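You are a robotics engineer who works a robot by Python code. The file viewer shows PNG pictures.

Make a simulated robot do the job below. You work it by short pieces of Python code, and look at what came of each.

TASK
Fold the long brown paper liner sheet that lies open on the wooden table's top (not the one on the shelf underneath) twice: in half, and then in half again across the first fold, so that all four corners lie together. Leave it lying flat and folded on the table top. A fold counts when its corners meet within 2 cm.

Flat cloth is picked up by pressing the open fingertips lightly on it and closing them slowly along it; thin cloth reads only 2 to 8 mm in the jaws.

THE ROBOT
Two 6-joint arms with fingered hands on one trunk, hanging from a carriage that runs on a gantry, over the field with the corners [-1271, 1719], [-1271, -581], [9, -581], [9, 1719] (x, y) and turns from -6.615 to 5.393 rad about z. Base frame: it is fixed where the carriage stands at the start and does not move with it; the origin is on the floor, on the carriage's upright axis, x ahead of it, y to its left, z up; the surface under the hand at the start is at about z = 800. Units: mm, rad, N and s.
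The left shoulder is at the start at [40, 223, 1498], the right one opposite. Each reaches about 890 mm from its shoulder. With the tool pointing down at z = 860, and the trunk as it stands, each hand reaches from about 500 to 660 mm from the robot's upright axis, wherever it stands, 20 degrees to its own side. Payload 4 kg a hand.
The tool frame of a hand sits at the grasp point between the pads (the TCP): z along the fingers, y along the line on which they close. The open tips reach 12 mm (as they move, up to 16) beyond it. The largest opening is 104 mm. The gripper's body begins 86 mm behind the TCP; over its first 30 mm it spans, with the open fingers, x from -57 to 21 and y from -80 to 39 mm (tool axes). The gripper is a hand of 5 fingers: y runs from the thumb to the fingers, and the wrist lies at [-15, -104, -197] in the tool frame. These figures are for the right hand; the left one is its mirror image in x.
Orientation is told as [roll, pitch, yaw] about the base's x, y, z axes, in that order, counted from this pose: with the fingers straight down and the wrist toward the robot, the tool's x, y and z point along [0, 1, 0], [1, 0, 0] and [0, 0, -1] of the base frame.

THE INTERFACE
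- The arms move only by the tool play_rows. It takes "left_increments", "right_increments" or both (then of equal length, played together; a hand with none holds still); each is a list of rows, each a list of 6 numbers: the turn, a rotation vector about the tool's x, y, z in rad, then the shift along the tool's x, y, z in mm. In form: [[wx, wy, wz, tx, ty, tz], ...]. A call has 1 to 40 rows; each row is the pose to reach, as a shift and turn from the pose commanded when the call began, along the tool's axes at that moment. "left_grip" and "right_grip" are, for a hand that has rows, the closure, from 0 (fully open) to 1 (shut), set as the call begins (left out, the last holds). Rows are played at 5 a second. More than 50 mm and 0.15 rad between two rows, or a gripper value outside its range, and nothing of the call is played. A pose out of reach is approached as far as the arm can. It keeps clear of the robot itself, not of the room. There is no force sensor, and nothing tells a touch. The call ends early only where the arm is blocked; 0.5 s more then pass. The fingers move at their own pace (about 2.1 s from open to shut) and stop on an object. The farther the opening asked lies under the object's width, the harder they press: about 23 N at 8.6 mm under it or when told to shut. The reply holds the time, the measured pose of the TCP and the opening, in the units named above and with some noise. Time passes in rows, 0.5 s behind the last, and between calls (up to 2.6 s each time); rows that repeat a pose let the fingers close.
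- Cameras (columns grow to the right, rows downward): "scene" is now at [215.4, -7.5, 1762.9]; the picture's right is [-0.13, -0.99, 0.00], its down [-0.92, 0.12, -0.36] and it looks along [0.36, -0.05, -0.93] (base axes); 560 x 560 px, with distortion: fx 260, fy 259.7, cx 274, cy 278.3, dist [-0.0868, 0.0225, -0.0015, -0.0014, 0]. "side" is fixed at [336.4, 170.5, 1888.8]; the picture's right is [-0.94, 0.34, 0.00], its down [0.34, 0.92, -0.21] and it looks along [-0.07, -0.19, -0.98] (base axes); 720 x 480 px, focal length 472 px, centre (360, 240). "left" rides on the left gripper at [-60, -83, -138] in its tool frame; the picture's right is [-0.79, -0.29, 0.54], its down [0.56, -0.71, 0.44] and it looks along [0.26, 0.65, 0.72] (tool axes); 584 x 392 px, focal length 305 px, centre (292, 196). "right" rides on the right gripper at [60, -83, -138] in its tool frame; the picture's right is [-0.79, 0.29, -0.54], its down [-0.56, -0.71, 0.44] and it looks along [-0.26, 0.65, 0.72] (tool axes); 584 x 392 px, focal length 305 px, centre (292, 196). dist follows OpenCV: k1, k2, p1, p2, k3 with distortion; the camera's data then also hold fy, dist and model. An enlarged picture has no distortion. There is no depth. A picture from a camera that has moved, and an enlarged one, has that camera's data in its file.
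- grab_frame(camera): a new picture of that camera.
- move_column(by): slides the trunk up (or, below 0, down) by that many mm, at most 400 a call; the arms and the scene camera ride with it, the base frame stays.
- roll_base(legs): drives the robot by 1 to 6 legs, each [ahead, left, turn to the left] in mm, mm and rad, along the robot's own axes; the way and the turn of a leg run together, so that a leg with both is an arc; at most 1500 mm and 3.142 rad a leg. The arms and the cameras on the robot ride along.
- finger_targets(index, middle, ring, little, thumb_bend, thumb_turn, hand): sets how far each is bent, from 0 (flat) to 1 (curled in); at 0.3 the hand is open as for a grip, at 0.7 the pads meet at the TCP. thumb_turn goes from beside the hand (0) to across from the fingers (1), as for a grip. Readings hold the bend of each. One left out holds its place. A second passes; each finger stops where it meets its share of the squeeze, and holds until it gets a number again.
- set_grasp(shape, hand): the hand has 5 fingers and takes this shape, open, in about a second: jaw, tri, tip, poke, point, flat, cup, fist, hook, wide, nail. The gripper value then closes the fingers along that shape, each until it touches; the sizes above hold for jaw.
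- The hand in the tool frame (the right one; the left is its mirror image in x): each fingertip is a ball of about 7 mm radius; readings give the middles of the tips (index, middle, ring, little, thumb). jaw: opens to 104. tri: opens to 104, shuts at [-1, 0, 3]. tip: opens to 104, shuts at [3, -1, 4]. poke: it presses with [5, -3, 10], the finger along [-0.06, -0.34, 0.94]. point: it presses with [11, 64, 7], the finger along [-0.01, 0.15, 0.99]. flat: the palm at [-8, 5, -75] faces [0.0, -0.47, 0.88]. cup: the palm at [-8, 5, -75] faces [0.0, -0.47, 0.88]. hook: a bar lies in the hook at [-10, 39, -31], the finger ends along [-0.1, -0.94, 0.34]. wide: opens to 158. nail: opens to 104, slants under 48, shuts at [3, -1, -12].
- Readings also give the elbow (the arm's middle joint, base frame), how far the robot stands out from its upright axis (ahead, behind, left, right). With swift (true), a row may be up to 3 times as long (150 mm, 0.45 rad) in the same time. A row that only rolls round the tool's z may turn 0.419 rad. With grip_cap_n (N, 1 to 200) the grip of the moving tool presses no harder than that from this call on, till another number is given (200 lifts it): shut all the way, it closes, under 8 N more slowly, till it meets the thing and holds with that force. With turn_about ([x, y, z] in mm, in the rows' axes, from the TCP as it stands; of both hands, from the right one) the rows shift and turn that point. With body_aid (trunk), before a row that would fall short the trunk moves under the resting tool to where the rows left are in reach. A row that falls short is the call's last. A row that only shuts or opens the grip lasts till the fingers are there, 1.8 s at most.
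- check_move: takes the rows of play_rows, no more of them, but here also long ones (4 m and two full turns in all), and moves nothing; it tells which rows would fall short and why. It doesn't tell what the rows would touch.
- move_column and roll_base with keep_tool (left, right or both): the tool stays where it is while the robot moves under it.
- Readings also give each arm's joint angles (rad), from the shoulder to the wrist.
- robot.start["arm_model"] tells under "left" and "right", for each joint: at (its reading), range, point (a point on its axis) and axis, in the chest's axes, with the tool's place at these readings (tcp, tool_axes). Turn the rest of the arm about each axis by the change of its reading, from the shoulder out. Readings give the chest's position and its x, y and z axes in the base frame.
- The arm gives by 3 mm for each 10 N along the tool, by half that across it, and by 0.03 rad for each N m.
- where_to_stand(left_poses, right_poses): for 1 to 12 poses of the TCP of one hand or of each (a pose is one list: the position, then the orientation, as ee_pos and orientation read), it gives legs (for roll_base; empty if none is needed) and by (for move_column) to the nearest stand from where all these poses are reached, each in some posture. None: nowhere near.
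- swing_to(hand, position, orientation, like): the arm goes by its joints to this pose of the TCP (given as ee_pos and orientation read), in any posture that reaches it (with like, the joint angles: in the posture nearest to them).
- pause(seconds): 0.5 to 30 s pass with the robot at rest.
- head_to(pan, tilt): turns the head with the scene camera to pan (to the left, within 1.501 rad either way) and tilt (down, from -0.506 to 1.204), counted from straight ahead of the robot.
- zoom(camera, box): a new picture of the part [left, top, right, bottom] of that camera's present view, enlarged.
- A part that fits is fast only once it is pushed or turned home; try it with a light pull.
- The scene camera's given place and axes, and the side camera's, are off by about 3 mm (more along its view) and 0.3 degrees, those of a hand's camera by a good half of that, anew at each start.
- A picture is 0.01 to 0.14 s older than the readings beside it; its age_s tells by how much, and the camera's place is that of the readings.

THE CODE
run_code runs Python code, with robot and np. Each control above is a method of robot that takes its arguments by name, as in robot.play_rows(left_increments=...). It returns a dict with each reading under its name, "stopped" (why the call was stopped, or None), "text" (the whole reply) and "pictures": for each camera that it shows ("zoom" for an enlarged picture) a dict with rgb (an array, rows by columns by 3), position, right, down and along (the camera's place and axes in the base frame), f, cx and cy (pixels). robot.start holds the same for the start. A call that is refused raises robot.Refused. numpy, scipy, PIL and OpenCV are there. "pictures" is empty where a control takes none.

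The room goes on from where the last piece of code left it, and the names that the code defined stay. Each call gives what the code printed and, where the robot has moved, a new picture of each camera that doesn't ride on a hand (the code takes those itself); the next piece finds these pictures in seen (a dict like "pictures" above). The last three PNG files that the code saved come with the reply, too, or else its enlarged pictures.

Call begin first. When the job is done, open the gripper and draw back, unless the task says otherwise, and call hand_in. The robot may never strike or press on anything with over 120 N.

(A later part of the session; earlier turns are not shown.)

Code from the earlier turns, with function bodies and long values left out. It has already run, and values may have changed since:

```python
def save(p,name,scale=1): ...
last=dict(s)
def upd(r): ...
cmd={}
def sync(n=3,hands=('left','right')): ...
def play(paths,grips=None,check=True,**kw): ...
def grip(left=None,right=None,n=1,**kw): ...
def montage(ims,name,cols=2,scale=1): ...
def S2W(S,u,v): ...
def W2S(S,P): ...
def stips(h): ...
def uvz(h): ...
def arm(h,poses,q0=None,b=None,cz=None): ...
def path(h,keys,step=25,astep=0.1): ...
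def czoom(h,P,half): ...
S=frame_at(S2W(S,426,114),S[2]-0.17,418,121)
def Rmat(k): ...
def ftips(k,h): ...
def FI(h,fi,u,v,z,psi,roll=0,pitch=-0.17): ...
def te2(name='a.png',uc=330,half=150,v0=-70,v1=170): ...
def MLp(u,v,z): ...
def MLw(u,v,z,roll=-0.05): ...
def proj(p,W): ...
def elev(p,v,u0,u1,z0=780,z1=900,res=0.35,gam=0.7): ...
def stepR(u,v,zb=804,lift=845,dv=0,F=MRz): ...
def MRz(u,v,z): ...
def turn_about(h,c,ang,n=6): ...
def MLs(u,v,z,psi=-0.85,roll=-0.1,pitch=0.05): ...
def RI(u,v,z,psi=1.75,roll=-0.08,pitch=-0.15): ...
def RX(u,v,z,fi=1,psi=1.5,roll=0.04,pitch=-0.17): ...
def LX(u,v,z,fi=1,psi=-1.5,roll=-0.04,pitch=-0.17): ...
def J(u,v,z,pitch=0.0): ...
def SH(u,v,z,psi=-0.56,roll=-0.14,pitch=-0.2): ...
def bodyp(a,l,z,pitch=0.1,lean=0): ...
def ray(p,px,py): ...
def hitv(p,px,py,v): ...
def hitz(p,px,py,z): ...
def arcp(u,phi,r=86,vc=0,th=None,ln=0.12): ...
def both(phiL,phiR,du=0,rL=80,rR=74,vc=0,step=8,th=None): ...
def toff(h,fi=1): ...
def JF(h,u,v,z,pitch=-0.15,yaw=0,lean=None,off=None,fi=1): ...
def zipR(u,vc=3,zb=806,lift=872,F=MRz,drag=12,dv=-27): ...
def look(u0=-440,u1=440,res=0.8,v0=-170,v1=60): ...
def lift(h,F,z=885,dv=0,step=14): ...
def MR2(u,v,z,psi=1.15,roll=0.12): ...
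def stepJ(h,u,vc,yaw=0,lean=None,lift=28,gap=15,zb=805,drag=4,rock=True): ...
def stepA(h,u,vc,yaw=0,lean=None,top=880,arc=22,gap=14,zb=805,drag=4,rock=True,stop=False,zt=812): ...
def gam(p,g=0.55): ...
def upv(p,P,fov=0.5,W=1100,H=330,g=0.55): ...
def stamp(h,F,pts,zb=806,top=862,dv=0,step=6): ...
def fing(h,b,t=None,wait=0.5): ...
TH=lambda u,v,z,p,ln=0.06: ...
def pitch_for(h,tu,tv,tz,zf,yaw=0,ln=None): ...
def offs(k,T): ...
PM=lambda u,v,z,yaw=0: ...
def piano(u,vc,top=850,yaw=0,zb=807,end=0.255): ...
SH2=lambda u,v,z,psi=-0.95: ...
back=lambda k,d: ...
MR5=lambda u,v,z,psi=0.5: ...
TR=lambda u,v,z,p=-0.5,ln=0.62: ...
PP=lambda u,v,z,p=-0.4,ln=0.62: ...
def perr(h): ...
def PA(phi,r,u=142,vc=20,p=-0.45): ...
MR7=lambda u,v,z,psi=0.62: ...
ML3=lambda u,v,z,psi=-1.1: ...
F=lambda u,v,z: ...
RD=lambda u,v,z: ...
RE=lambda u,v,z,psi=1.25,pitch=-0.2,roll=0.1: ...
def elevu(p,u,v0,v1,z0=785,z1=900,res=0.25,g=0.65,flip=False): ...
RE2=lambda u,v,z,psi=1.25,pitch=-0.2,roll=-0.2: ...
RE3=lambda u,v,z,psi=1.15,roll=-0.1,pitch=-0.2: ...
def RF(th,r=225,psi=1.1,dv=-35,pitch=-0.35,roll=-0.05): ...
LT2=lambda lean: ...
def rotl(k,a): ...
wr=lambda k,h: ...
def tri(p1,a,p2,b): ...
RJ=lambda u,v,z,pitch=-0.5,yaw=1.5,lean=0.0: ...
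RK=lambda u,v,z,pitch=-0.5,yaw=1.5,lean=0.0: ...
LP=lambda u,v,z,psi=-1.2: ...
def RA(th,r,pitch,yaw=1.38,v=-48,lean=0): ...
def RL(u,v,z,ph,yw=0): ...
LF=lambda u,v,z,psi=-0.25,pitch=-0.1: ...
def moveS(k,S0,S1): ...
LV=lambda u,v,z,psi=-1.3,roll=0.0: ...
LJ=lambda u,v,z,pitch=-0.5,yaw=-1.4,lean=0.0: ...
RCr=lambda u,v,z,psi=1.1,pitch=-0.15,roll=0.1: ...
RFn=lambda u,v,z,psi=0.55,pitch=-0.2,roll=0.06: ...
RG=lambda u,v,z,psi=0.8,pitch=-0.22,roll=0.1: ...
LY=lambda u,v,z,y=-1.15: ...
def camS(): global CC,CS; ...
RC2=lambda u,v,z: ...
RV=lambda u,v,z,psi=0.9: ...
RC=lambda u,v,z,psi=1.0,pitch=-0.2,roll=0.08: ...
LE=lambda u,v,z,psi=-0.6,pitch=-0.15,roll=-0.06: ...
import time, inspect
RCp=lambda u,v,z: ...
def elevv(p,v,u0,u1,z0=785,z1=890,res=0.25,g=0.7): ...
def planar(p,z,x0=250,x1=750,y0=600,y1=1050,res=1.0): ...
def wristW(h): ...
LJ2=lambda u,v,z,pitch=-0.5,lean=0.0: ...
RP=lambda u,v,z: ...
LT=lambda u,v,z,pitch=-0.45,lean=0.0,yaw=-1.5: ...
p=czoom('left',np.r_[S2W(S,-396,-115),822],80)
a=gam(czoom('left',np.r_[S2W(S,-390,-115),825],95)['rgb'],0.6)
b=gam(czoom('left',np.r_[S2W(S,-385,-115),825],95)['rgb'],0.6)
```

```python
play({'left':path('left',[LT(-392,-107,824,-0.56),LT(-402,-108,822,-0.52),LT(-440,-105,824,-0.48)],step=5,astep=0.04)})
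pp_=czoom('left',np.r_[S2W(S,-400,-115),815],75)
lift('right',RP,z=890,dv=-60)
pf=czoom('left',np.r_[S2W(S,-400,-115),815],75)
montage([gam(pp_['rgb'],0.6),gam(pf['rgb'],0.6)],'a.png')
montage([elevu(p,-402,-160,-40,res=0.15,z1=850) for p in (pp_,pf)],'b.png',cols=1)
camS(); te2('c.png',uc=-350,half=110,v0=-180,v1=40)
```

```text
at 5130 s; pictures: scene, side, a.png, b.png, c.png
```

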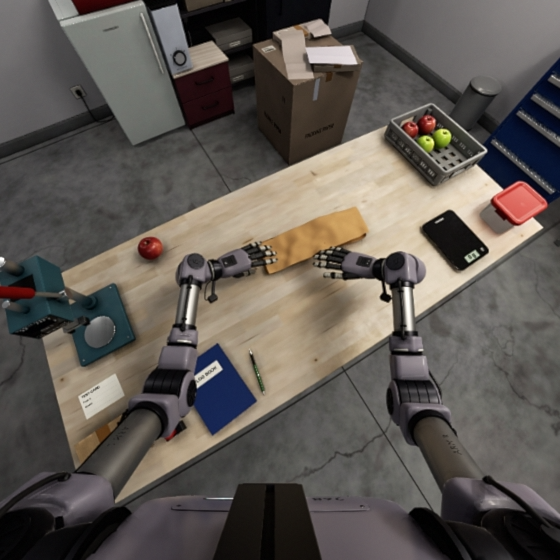

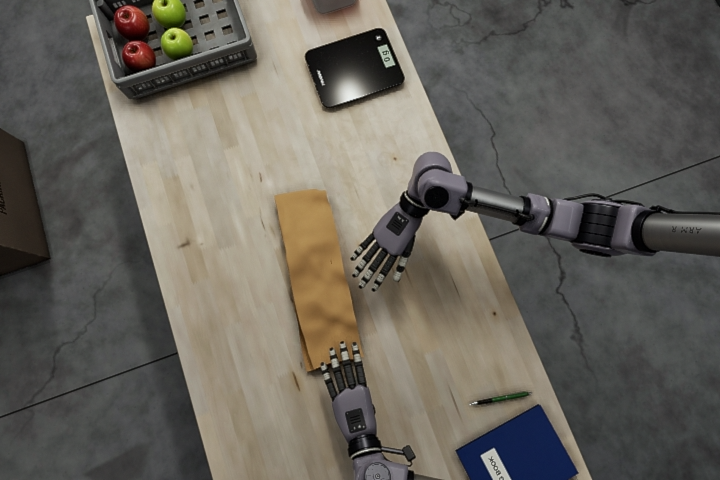

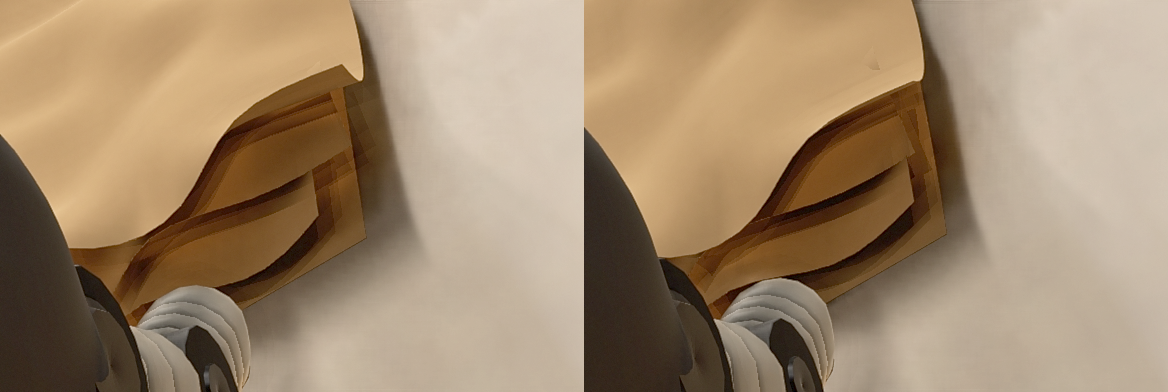

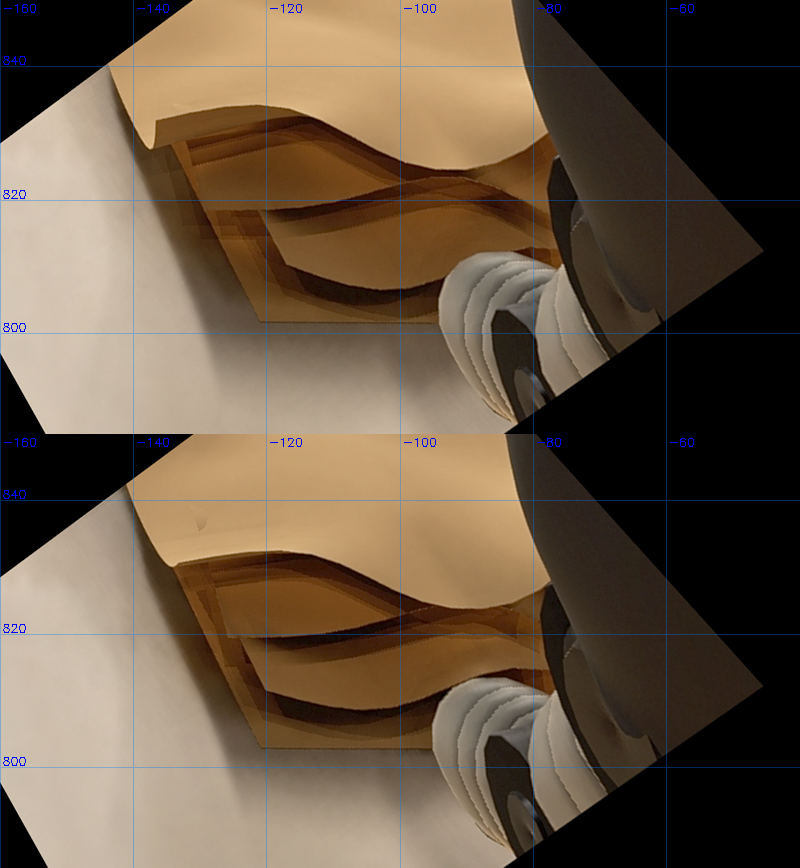

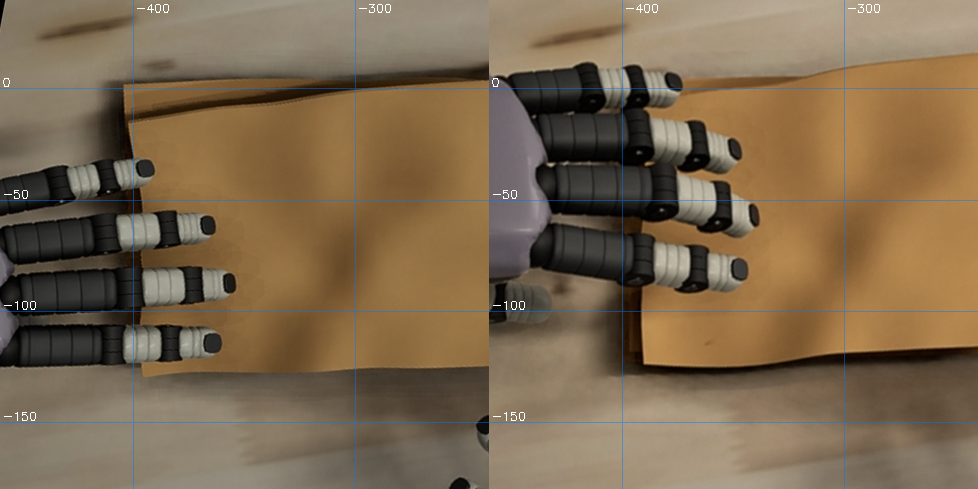

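```python
play({'left':path('left',[LT(-470,-105,880,-0.4)],step=20)})
upd(robot.set_grasp(shape='flat',hand='left')); sync(); grip(left=0.4,n=8,grip_cap_n=200)
LI=lambda u,v,z,psi=-1.35,roll=0.0,pitch=-0.15: FI('left',0,u,v,z,psi,roll,pitch)
Lp=[LI(-381,-80,870),LI(-381,-80,813)]
print(np.round(arm('left',Lp),2), np.round(ftips(Lp[1],'left')))
RE=lambda u,v,z,psi=0.62,pitch=-0.25,roll=0.08: RC(u,v,z,psi,pitch,roll)
Rp=[RE(-382,-150,835),RE(-382,-126,818)]
print(np.round(arm('right',Rp),2), np.round(ftips(Rp[1],'right')))
```

```text
[[ 0.    0.4   0.31  0.34 -0.1   0.    1.31  0.58 -1.22 -1.06]
 [ 0.    0.31  0.32  0.39 -0.08  0.    1.07  0.65 -1.06 -1.18]] [[-381.  -80.  813.]
 [-376.  -54.  810.]
 [-390.  -32.  814.]
 [-420.  -14.  822.]
 [-417. -114.  829.]]
[[ 0.    0.41  0.27  0.08 -0.13  0.    1.5   0.69 -1.17 -1.11]
 [ 0.    0.38  0.26  0.16 -0.14  0.    1.34  0.7  -1.1  -1.15]] [[-395. -149.  821.]
 [-382. -126.  818.]
 [-356. -120.  818.]
 [-321. -126.  822.]
 [-389. -199.  835.]]
at 5141 s; pictures: scene, side
```

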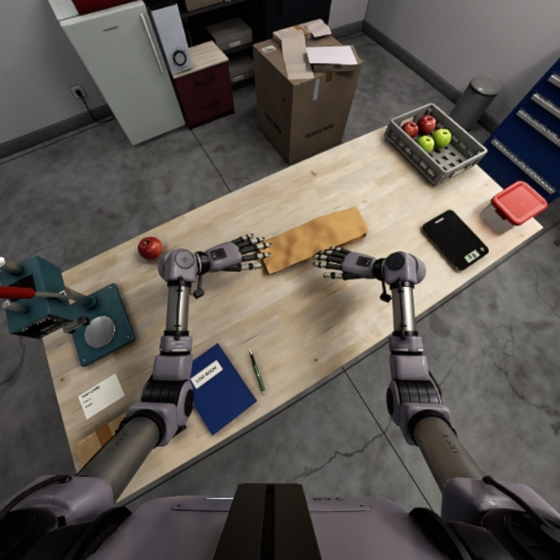

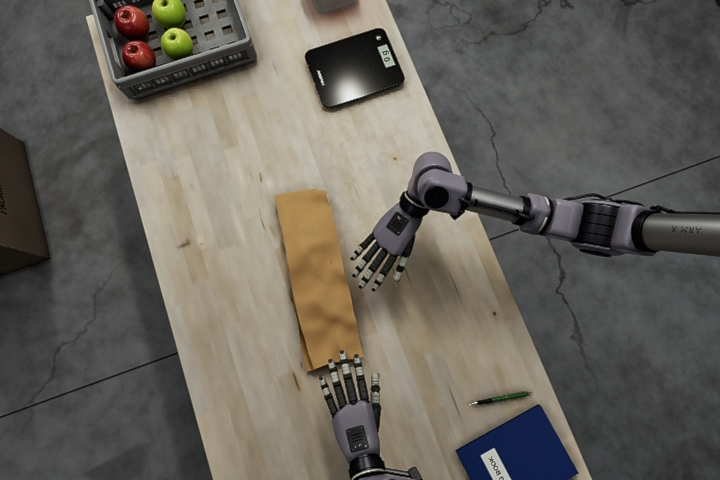

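```python
LI2=lambda u,v,z: LI(u,v,z,roll=0.1)
play({'left':path('left',[LI2(-381,-81,870),LI2(-381,-81,845)],step=20)})
play({'left':path('left',[LI2(-381,-81,813)],step=5)})
RE2=lambda u,v,z: RE(u,v,z,psi=0.53)
try:
    play({'right':path('right',[RE2(-380,-165,880),RE2(-380,-158,838)],step=20)})
except RuntimeError as e:
    print(e); RE2=lambda u,v,z: RE(u,v,z,psi=0.62)
    play({'right':path('right',[RE2(-380,-165,880),RE2(-380,-158,838)],step=20)})
print(stips('left'),stips('right'))
pf=czoom('left',np.r_[S2W(S,-395,-125),820],85); pr=czoom('right',np.r_[S2W(S,-385,-125),820],85)
montage([gam(pf['rgb'],0.6),gam(pr['rgb'],0.6)],'a.png')
save(elevu(pf,-395,-170,-60,res=0.15,z1=860),'b.png')
camS(); te2('c.png',uc=-350,half=110,v0=-180,v1=40)
```

```text
[[-381.0, -82.0, 814.0], [-376.0, -56.0, 812.0], [-391.0, -32.0, 817.0], [-419.0, -16.0, 828.0], [-417.0, -117.0, 827.0]] [[-400.0, -180.0, 841.0], [-385.0, -157.0, 838.0], [-357.0, -154.0, 837.0], [-324.0, -163.0, 841.0], [-399.0, -229.0, 855.0]]
at 5147 s; pictures: scene, side, a.png, b.png, c.png
```

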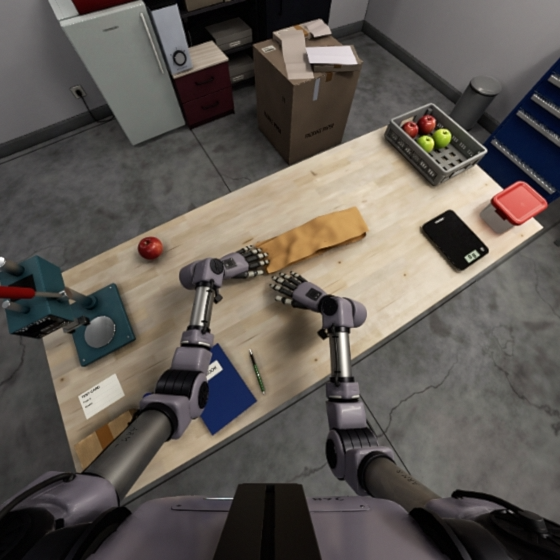

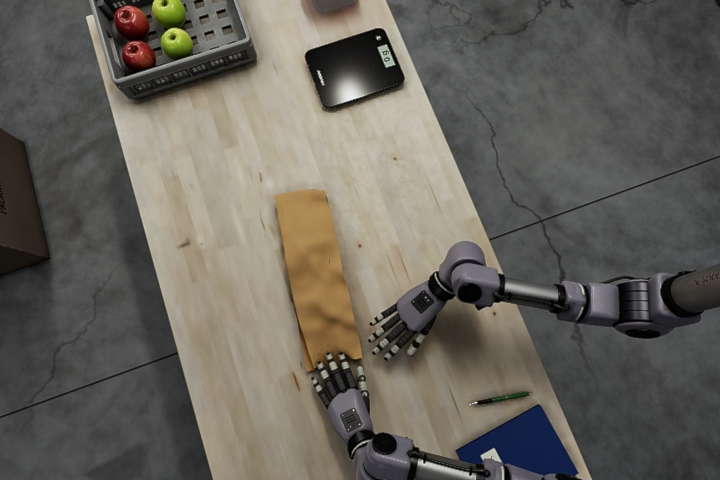

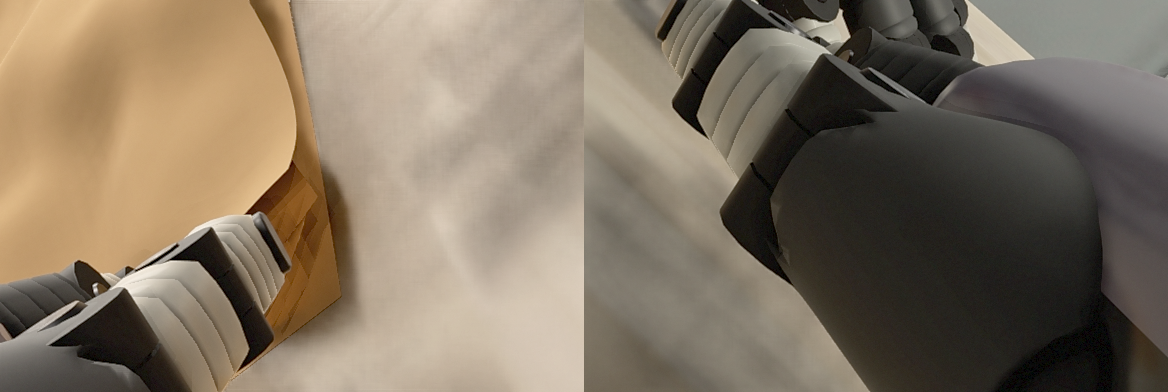

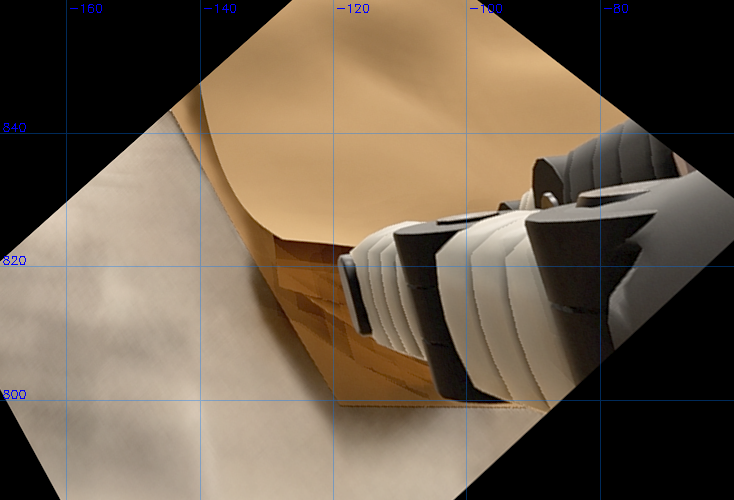

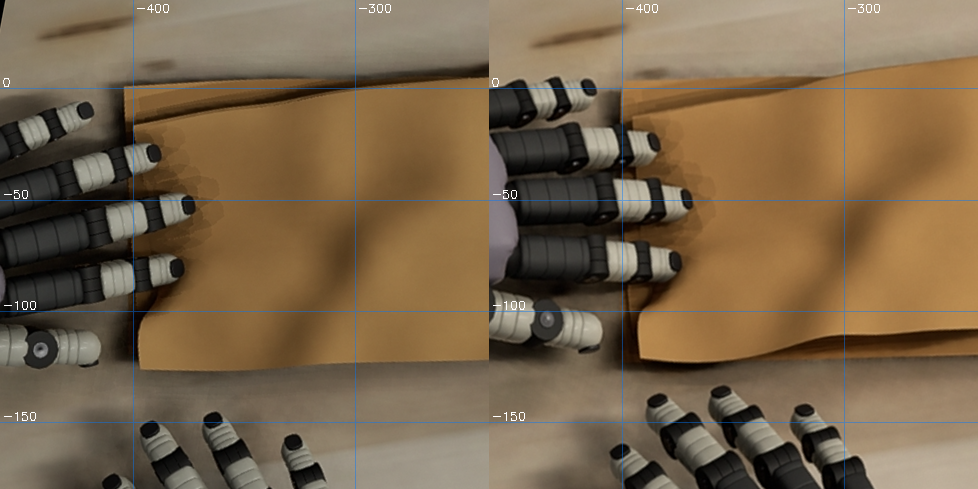

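```python
play({'right':path('right',[RE2(-381,-140,828)],step=8)})
play({'right':path('right',[RE2(-381,-132,825),RE2(-381,-126,818)],step=2.5)})
print(stips('right'))
pf=czoom('left',np.r_[S2W(S,-395,-125),820],85)
a=elevu(pf,-395,-170,-60,res=0.15,z1=860)
camS(); te2('c.png',uc=-350,half=110,v0=-180,v1=40)
save(a,'b.png')
```

```text
[[-399.0, -149.0, 821.0], [-384.0, -127.0, 818.0], [-356.0, -123.0, 818.0], [-323.0, -132.0, 821.0], [-398.0, -199.0, 836.0]]
at 5150 s; pictures: scene, side, c.png, b.png
```

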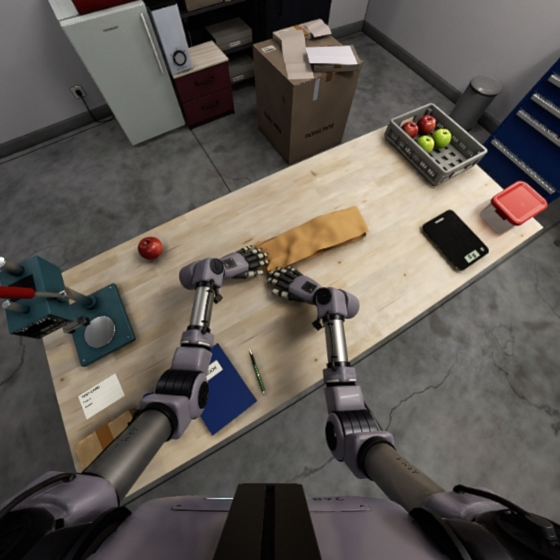

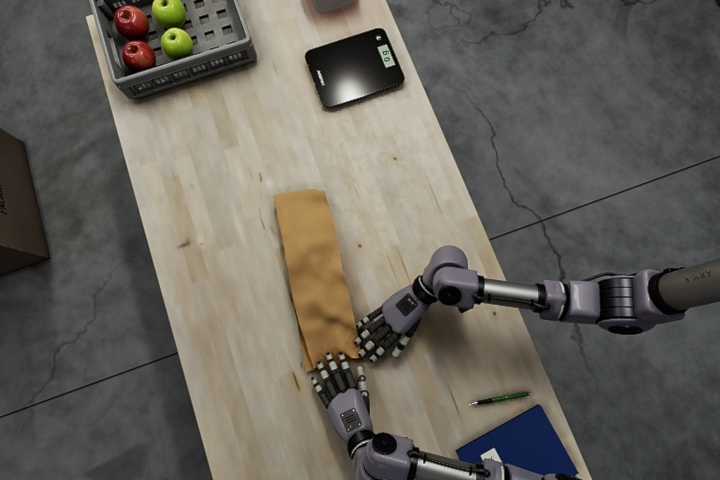

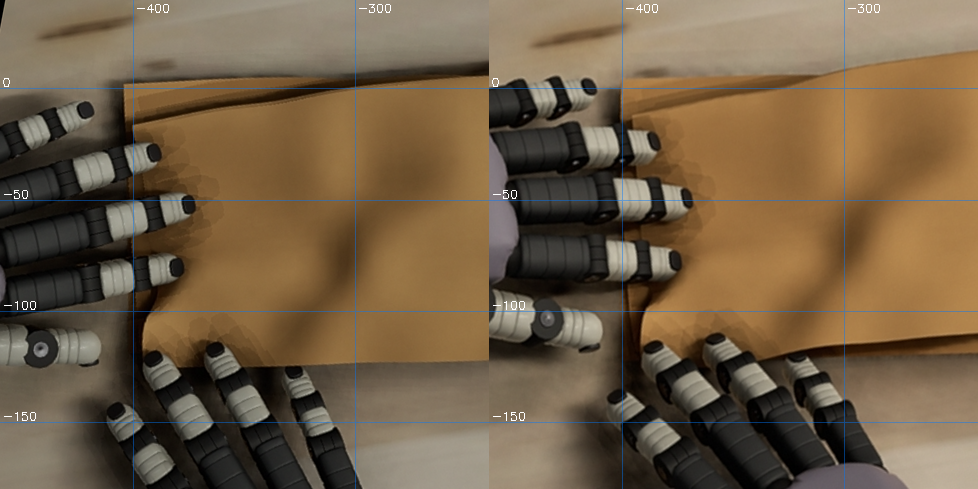

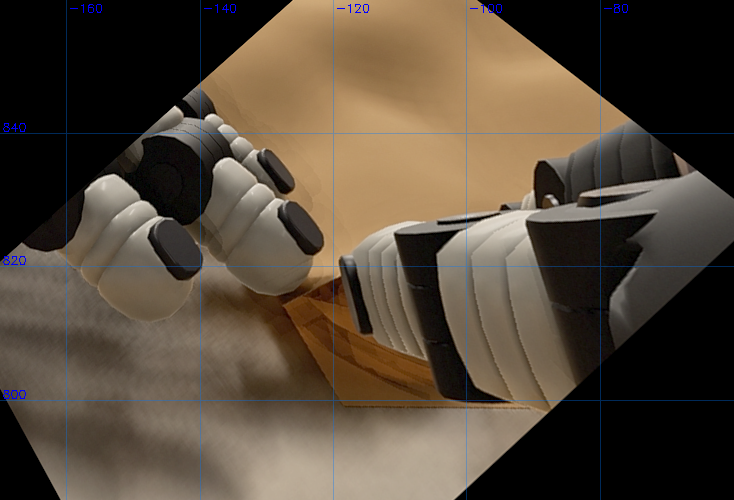

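```python
play({'right':path('right',[RE2(-381,-123,815.5),RE2(-381,-117,815)],step=2)})
print(stips('right'))
pf=czoom('left',np.r_[S2W(S,-395,-120),820],75)
a=elevu(pf,-393,-160,-80,res=0.1,z1=845)
camS(); te2('c.png',uc=-370,half=70,v0=-160,v1=-40)
save(a,'b.png')
```

```text
[[-398.0, -140.0, 817.0], [-382.0, -118.0, 814.0], [-355.0, -114.0, 814.0], [-322.0, -123.0, 818.0], [-396.0, -189.0, 832.0]]
at 5151 s; pictures: scene, side, c.png, b.png
```

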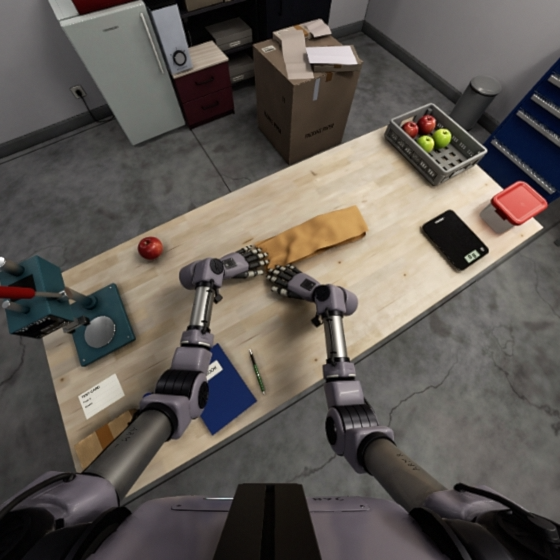

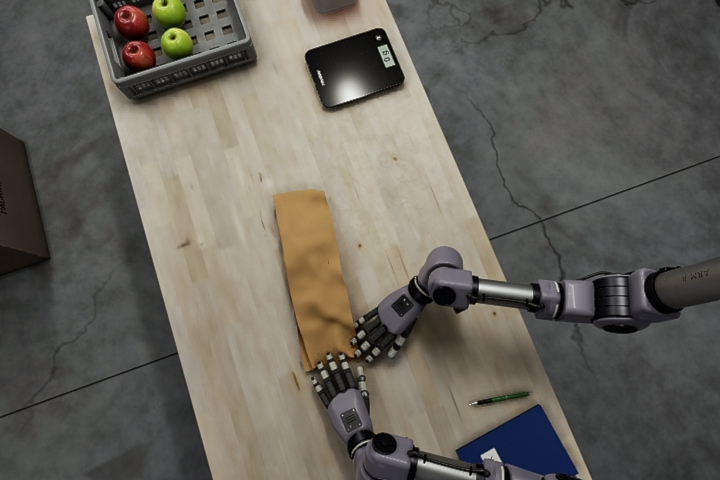

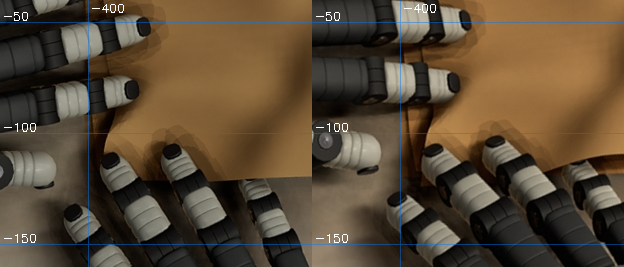

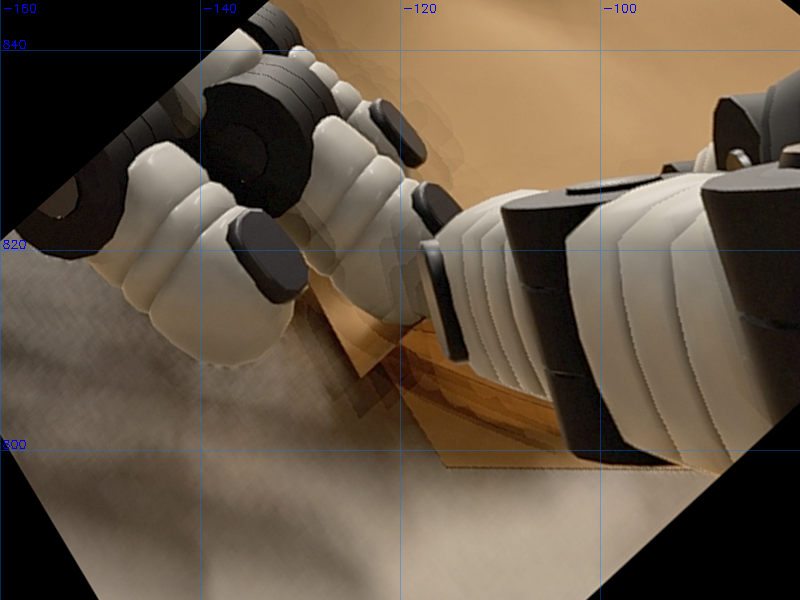

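```python
play({'right':path('right',[RE2(-381,-124,822),RE2(-378,-150,850),RE2(-330,-190,890)],step=10)})
play({'left':path('left',[LI2(-381,-81,830),LI2(-381,-81,860)],step=8)})
LV=lambda u,v,z: LI(u,v,z,roll=0.0,pitch=-0.3)
play({'left':path('left',[LI2(-420,-70,870),LV(-425,-55,850)],step=15)})
def endview(u=-395,name='b.png'):
    pf=czoom('left',np.r_[S2W(S,u,-105),815],70)
    save(elevu(pf,u,-150,-60,res=0.1,z1=845),name); return pf
pf1=endview(); print(W2S(S,pf1['position']),pf1['position'][2])
save(gam(pf1['rgb'],0.6),'a.png',1.5)
camS(); te2('c.png',uc=-350,half=110,v0=-180,v1=40)
```

```text
(np.float64(-615.6461800797578), np.float64(-143.16574643818396)) 905.1
at 5158 s; pictures: scene, side, b.png, a.png, c.png
```

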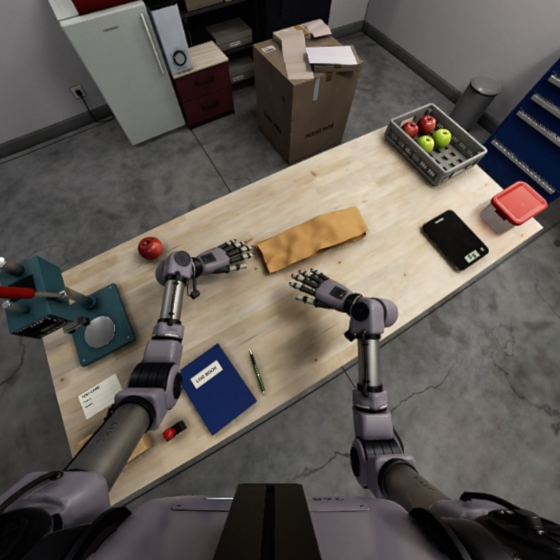

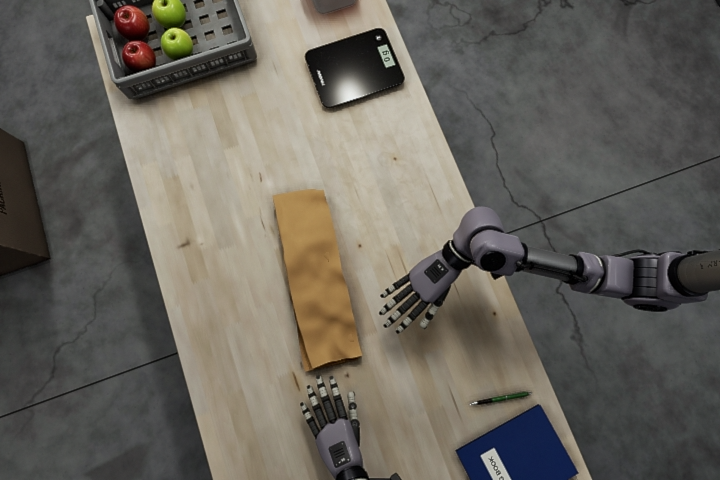

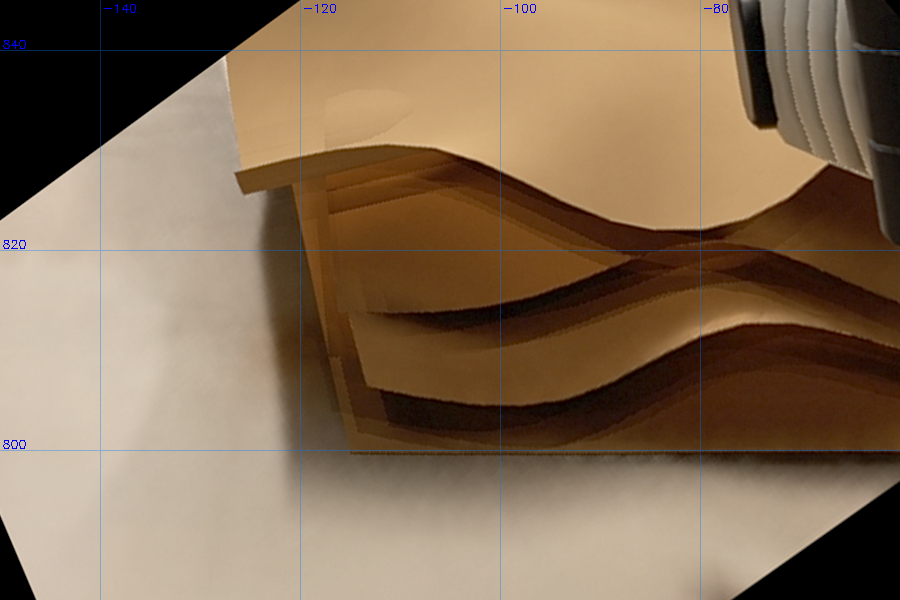

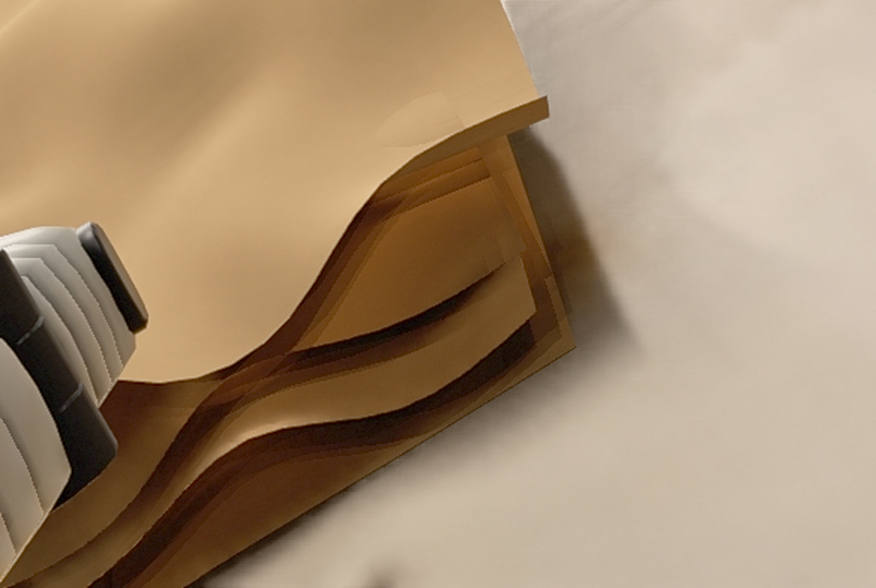

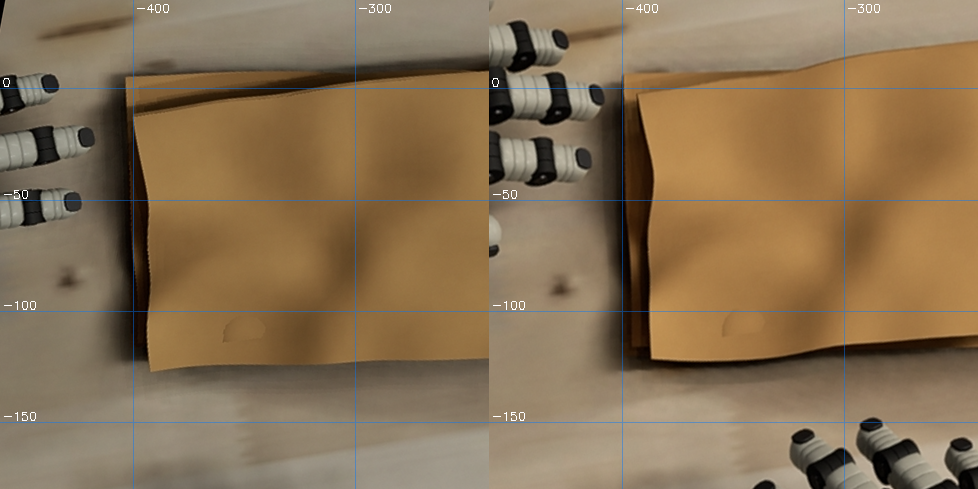

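```python
LF=lambda u,v,z,psi=-1.55,roll=0.0,pitch=-0.2: FI('left',0,u,v,z,psi,roll,pitch)
k=LF(-380,-104,811,roll=-0.02); print(np.round(ftips(k,'left')), np.round(arm('left',[k]),2))
play({'left':path('left',[LF(-420,-90,875),LF(-380,-104,865,roll=-0.02),LF(-380,-104,845,roll=-0.02)],step=20)})
play({'left':path('left',[LF(-380,-104,810,roll=-0.02)],step=5)})
print(stips('left'))
camS(); te2('a.png',uc=-350,half=110,v0=-180,v1=40)
# right hand presses the inner layer's arch that props the outer one
play({'right':path('right',[RP(-343,-106,880),RP(-343,-106,845)],step=20)})
play({'right':path('right',[RP(-343,-106,812)],step=5)})
print(stips('right'))
lift('right',RP,z=890,dv=-80)
play({'left':path('left',[LF(-380,-104,830,roll=-0.02),LF(-380,-104,860,roll=-0.02)],step=8)})
play({'left':path('left',[LI2(-420,-70,870),LV(-425,-55,850)],step=15)})
pf1=endview()
camS(); te2('c.png',uc=-350,half=110,v0=-180,v1=40)
```

```text
[[-380. -104.  811.]
 [-369.  -79.  808.]
 [-380.  -55.  811.]
 [-406.  -31.  817.]
 [-423. -130.  826.]] [[ 0.    0.22  0.36  0.5  -0.04  0.    0.88  0.83 -1.15 -1.43]]
[[-382.0, -104.0, 810.0], [-371.0, -78.0, 810.0], [-381.0, -53.0, 811.0], [-405.0, -30.0, 817.0], [-424.0, -129.0, 826.0]]
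[[-356.0, -131.0, 816.0], [-344.0, -106.0, 811.0], [-318.0, -97.0, 813.0], [-284.0, -100.0, 818.0], [-345.0, -179.0, 833.0]]
at 5173 s; pictures: scene, side, a.png, b.png, c.png
```

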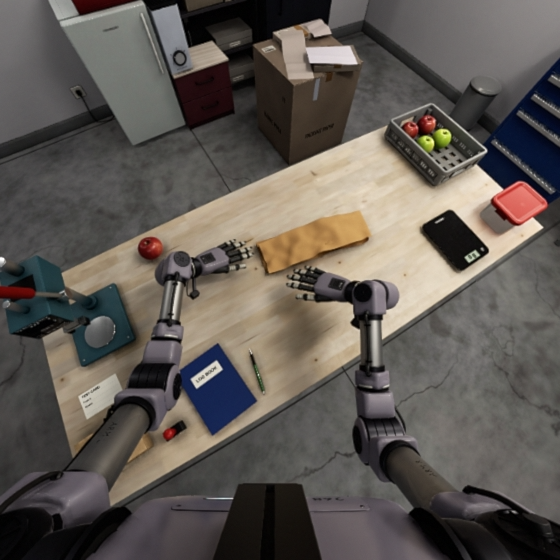

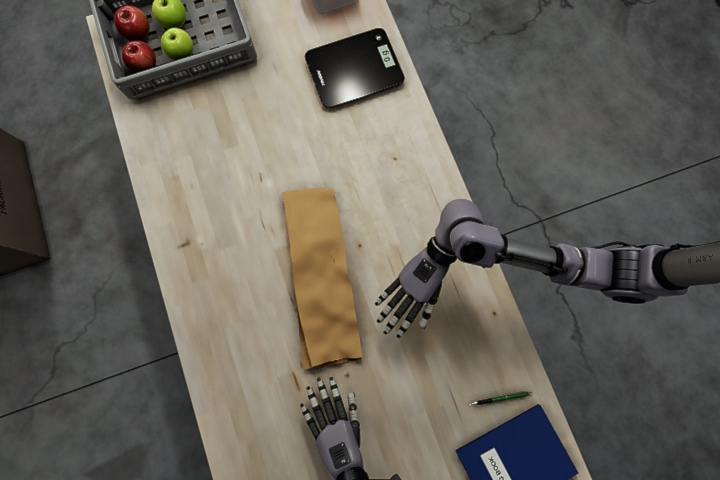

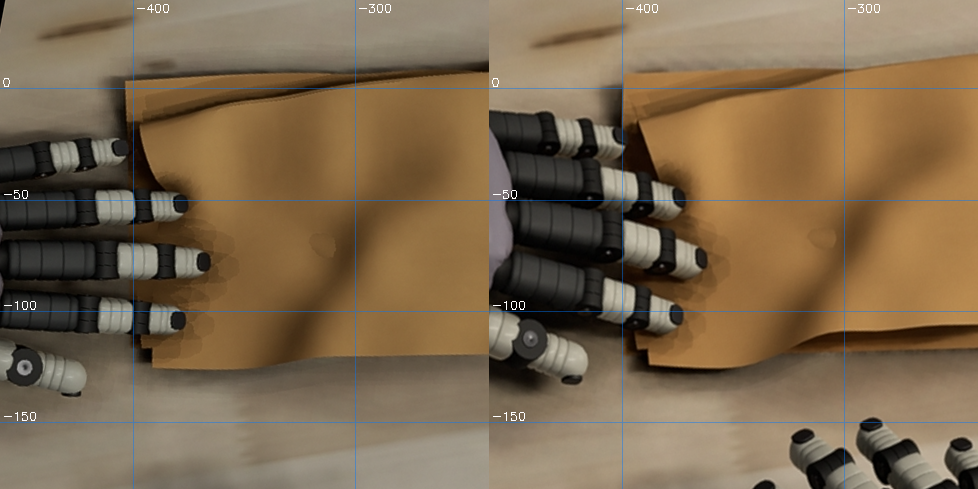

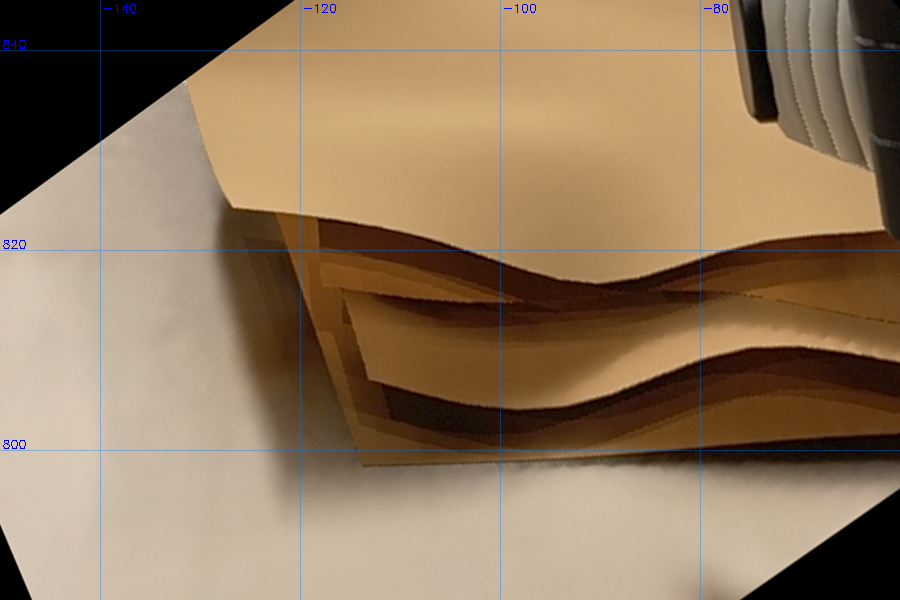

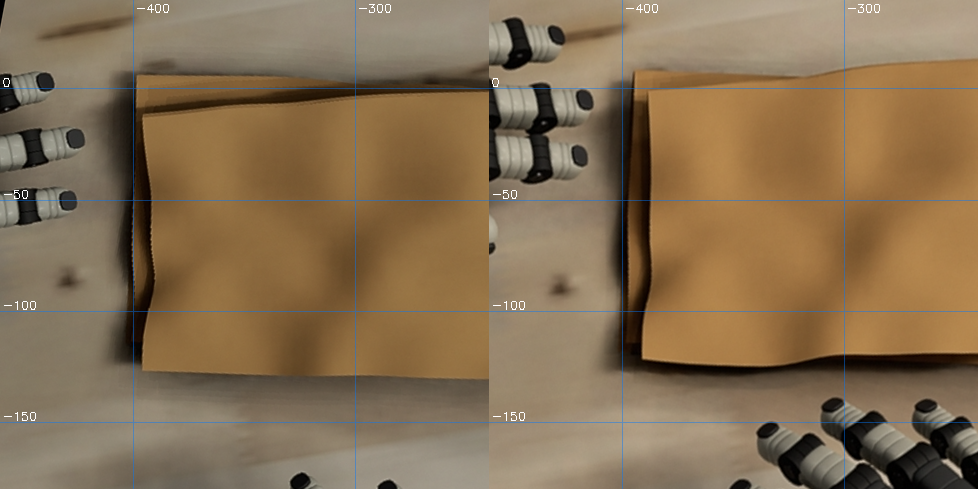

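```python
play({'left':path('left',[LI2(-420,-70,870),LI2(-385,-78,865),LI2(-385,-78,840)],step=20)})
play({'left':path('left',[LI2(-385,-78,812)],step=5)})
print(last['right_bend'])
upd(robot.finger_targets(hand='right',index=0.0,ring=0.0,little=0.0)); upd(robot.pause(seconds=0.5))
play({'right':path('right',[RE2(-383,-160,880),RE2(-383,-135,845)],step=20)})
print(stips('left'),stips('right'),last['right_bend'])
pf=czoom('left',np.r_[S2W(S,-395,-120),820],75)
save(elevu(pf,-395,-160,-80,res=0.1,z1=845),'b.png')
camS(); te2('c.png',uc=-370,half=70,v0=-160,v1=-40); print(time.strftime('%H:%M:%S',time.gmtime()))
```

```text
[0.0, 0.0, 0.0, 0.0, 0.7, 0.0]
Traceback (most recent call last):
  File "code750", line 5, in <module>
    play({'right':path('right',[RE2(-383,-160,880),RE2(-383,-135,845)],step=20)})
    ~~~~^^^^^^^^^^^^^^^^^^^^^^^^^^^^^^^^^^^^^^^^^^^^^^^^^^^^^^^^^^^^^^^^^^^^^^^^^
  File "code9", line 12, in play
    if bad: raise RuntimeError('would fall short: %s'%bad)
            ^^^^^^^^^^^^^^^^^^^^^^^^^^^^^^^^^^^^^^^^^^^^^^
RuntimeError: would fall short: [('right hand would fall short', "row 5 (row 5: the arm would meet the robot's body; short by 6.0 mm and 0.0 rad; another posture of the arm reaches the last pose; with body_aid the robot looks for a place from which the rows are in reach)")]
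at 5178 s; pictures: scene, side
```

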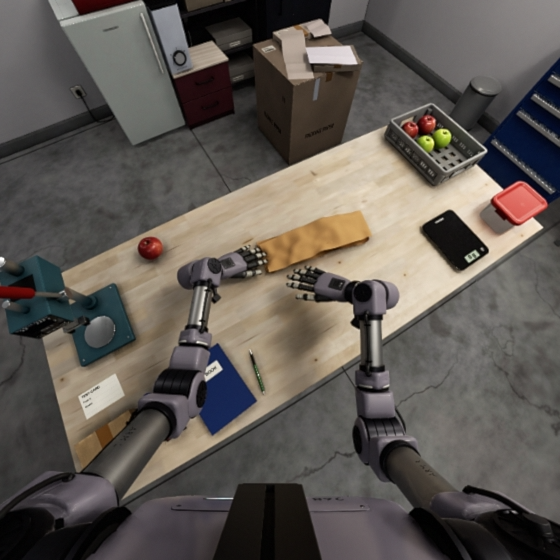

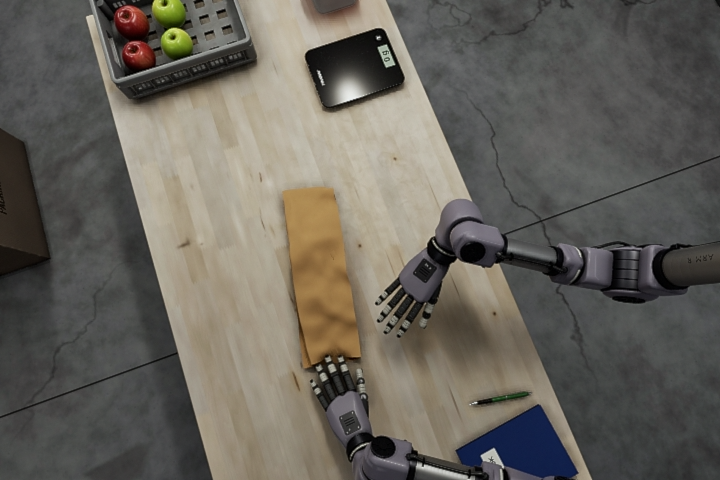

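```python
upd(robot.finger_targets(hand='right',middle=0.12)); upd(robot.pause(seconds=0.5))
oM=toff('right',1); print(last['right_bend'],oM,stips('right'))
def RM(u,v,z,psi=0.66,pitch=-0.25,roll=0.06):
    k=RC(u,v,z,psi,pitch,roll); t=k[0]+k[1]@oM; tgt=np.r_[S2W(S,u,v),z]
    return (k[0]+tgt-t,k[1])
print(np.round(arm('right',[RM(-384,-135,845),RM(-384,-105,809)]),2))
play({'right':path('right',[RM(-370,-150,870),RM(-384,-135,842)],step=20)})
print(stips('left'),stips('right'))
pf=czoom('left',np.r_[S2W(S,-395,-120),820],75)
save(elevu(pf,-395,-160,-80,res=0.1,z1=845),'b.png')
camS(); te2('c.png',uc=-370,half=70,v0=-160,v1=-40)
```

```text
[0.0, 0.12, 0.0, 0.0, 0.7, 0.0] [-9.6 88.9 -6.6] [[-357.0, -212.0, 892.0], [-337.0, -199.0, 872.0], [-320.0, -179.0, 889.0], [-286.0, -181.0, 894.0], [-347.0, -260.0, 909.0]]
[[ 0.    0.42  0.23  0.15 -0.17  0.    1.49  0.64 -1.23 -1.1 ]
 [ 0.    0.35  0.24  0.27 -0.16  0.    1.22  0.69 -1.1  -1.19]]
[[-385.0, -78.0, 812.0], [-380.0, -50.0, 812.0], [-394.0, -28.0, 818.0], [-423.0, -12.0, 828.0], [-421.0, -113.0, 827.0]] [[-406.0, -147.0, 862.0], [-386.0, -135.0, 842.0], [-367.0, -116.0, 860.0], [-333.0, -121.0, 864.0], [-399.0, -197.0, 876.0]]
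at 5181 s; pictures: scene, side, b.png, c.png
```

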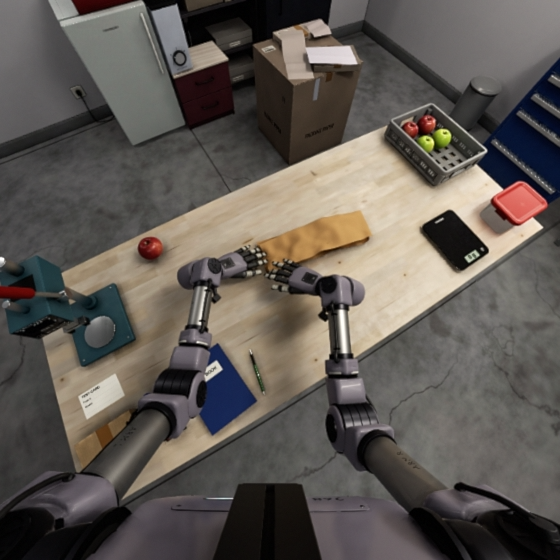

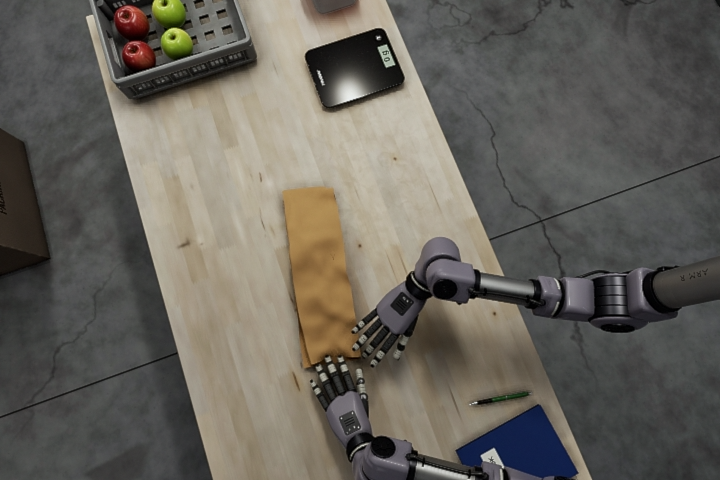

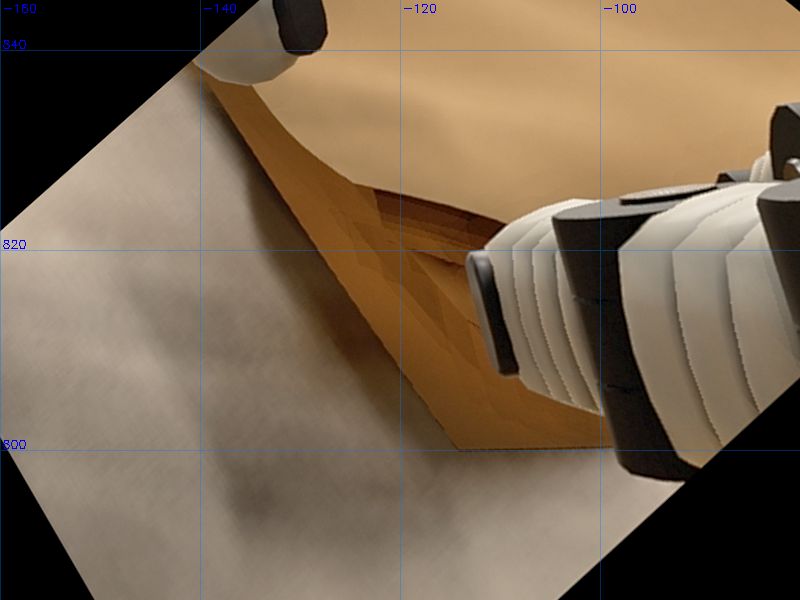

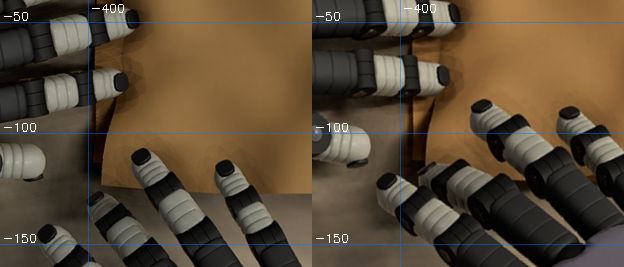

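```python
play({'right':path('right',[RM(-384,-121,838)],step=8)})
play({'right':path('right',[RM(-384,-123,820),RM(-384,-125,806)],step=3)})
print(stips('right')[1])
a=elevu(czoom('left',np.r_[S2W(S,-395,-115),815],75),-393,-150,-80,res=0.12,z1=840)
play({'right':path('right',[RM(-384,-112,806)],step=2)})
print(stips('right')[1],stips('left')[0])
b=elevu(czoom('left',np.r_[S2W(S,-395,-115),815],75),-393,-150,-80,res=0.12,z1=840)
montage([a,b],'b.png')
camS(); te2('c.png',uc=-350,half=100,v0=-160,v1=20)
```

```text
[-389.0, -125.0, 806.0]
[-388.0, -111.0, 807.0] [-386.0, -78.0, 812.0]
at 5186 s; pictures: scene, side, b.png, c.png
```

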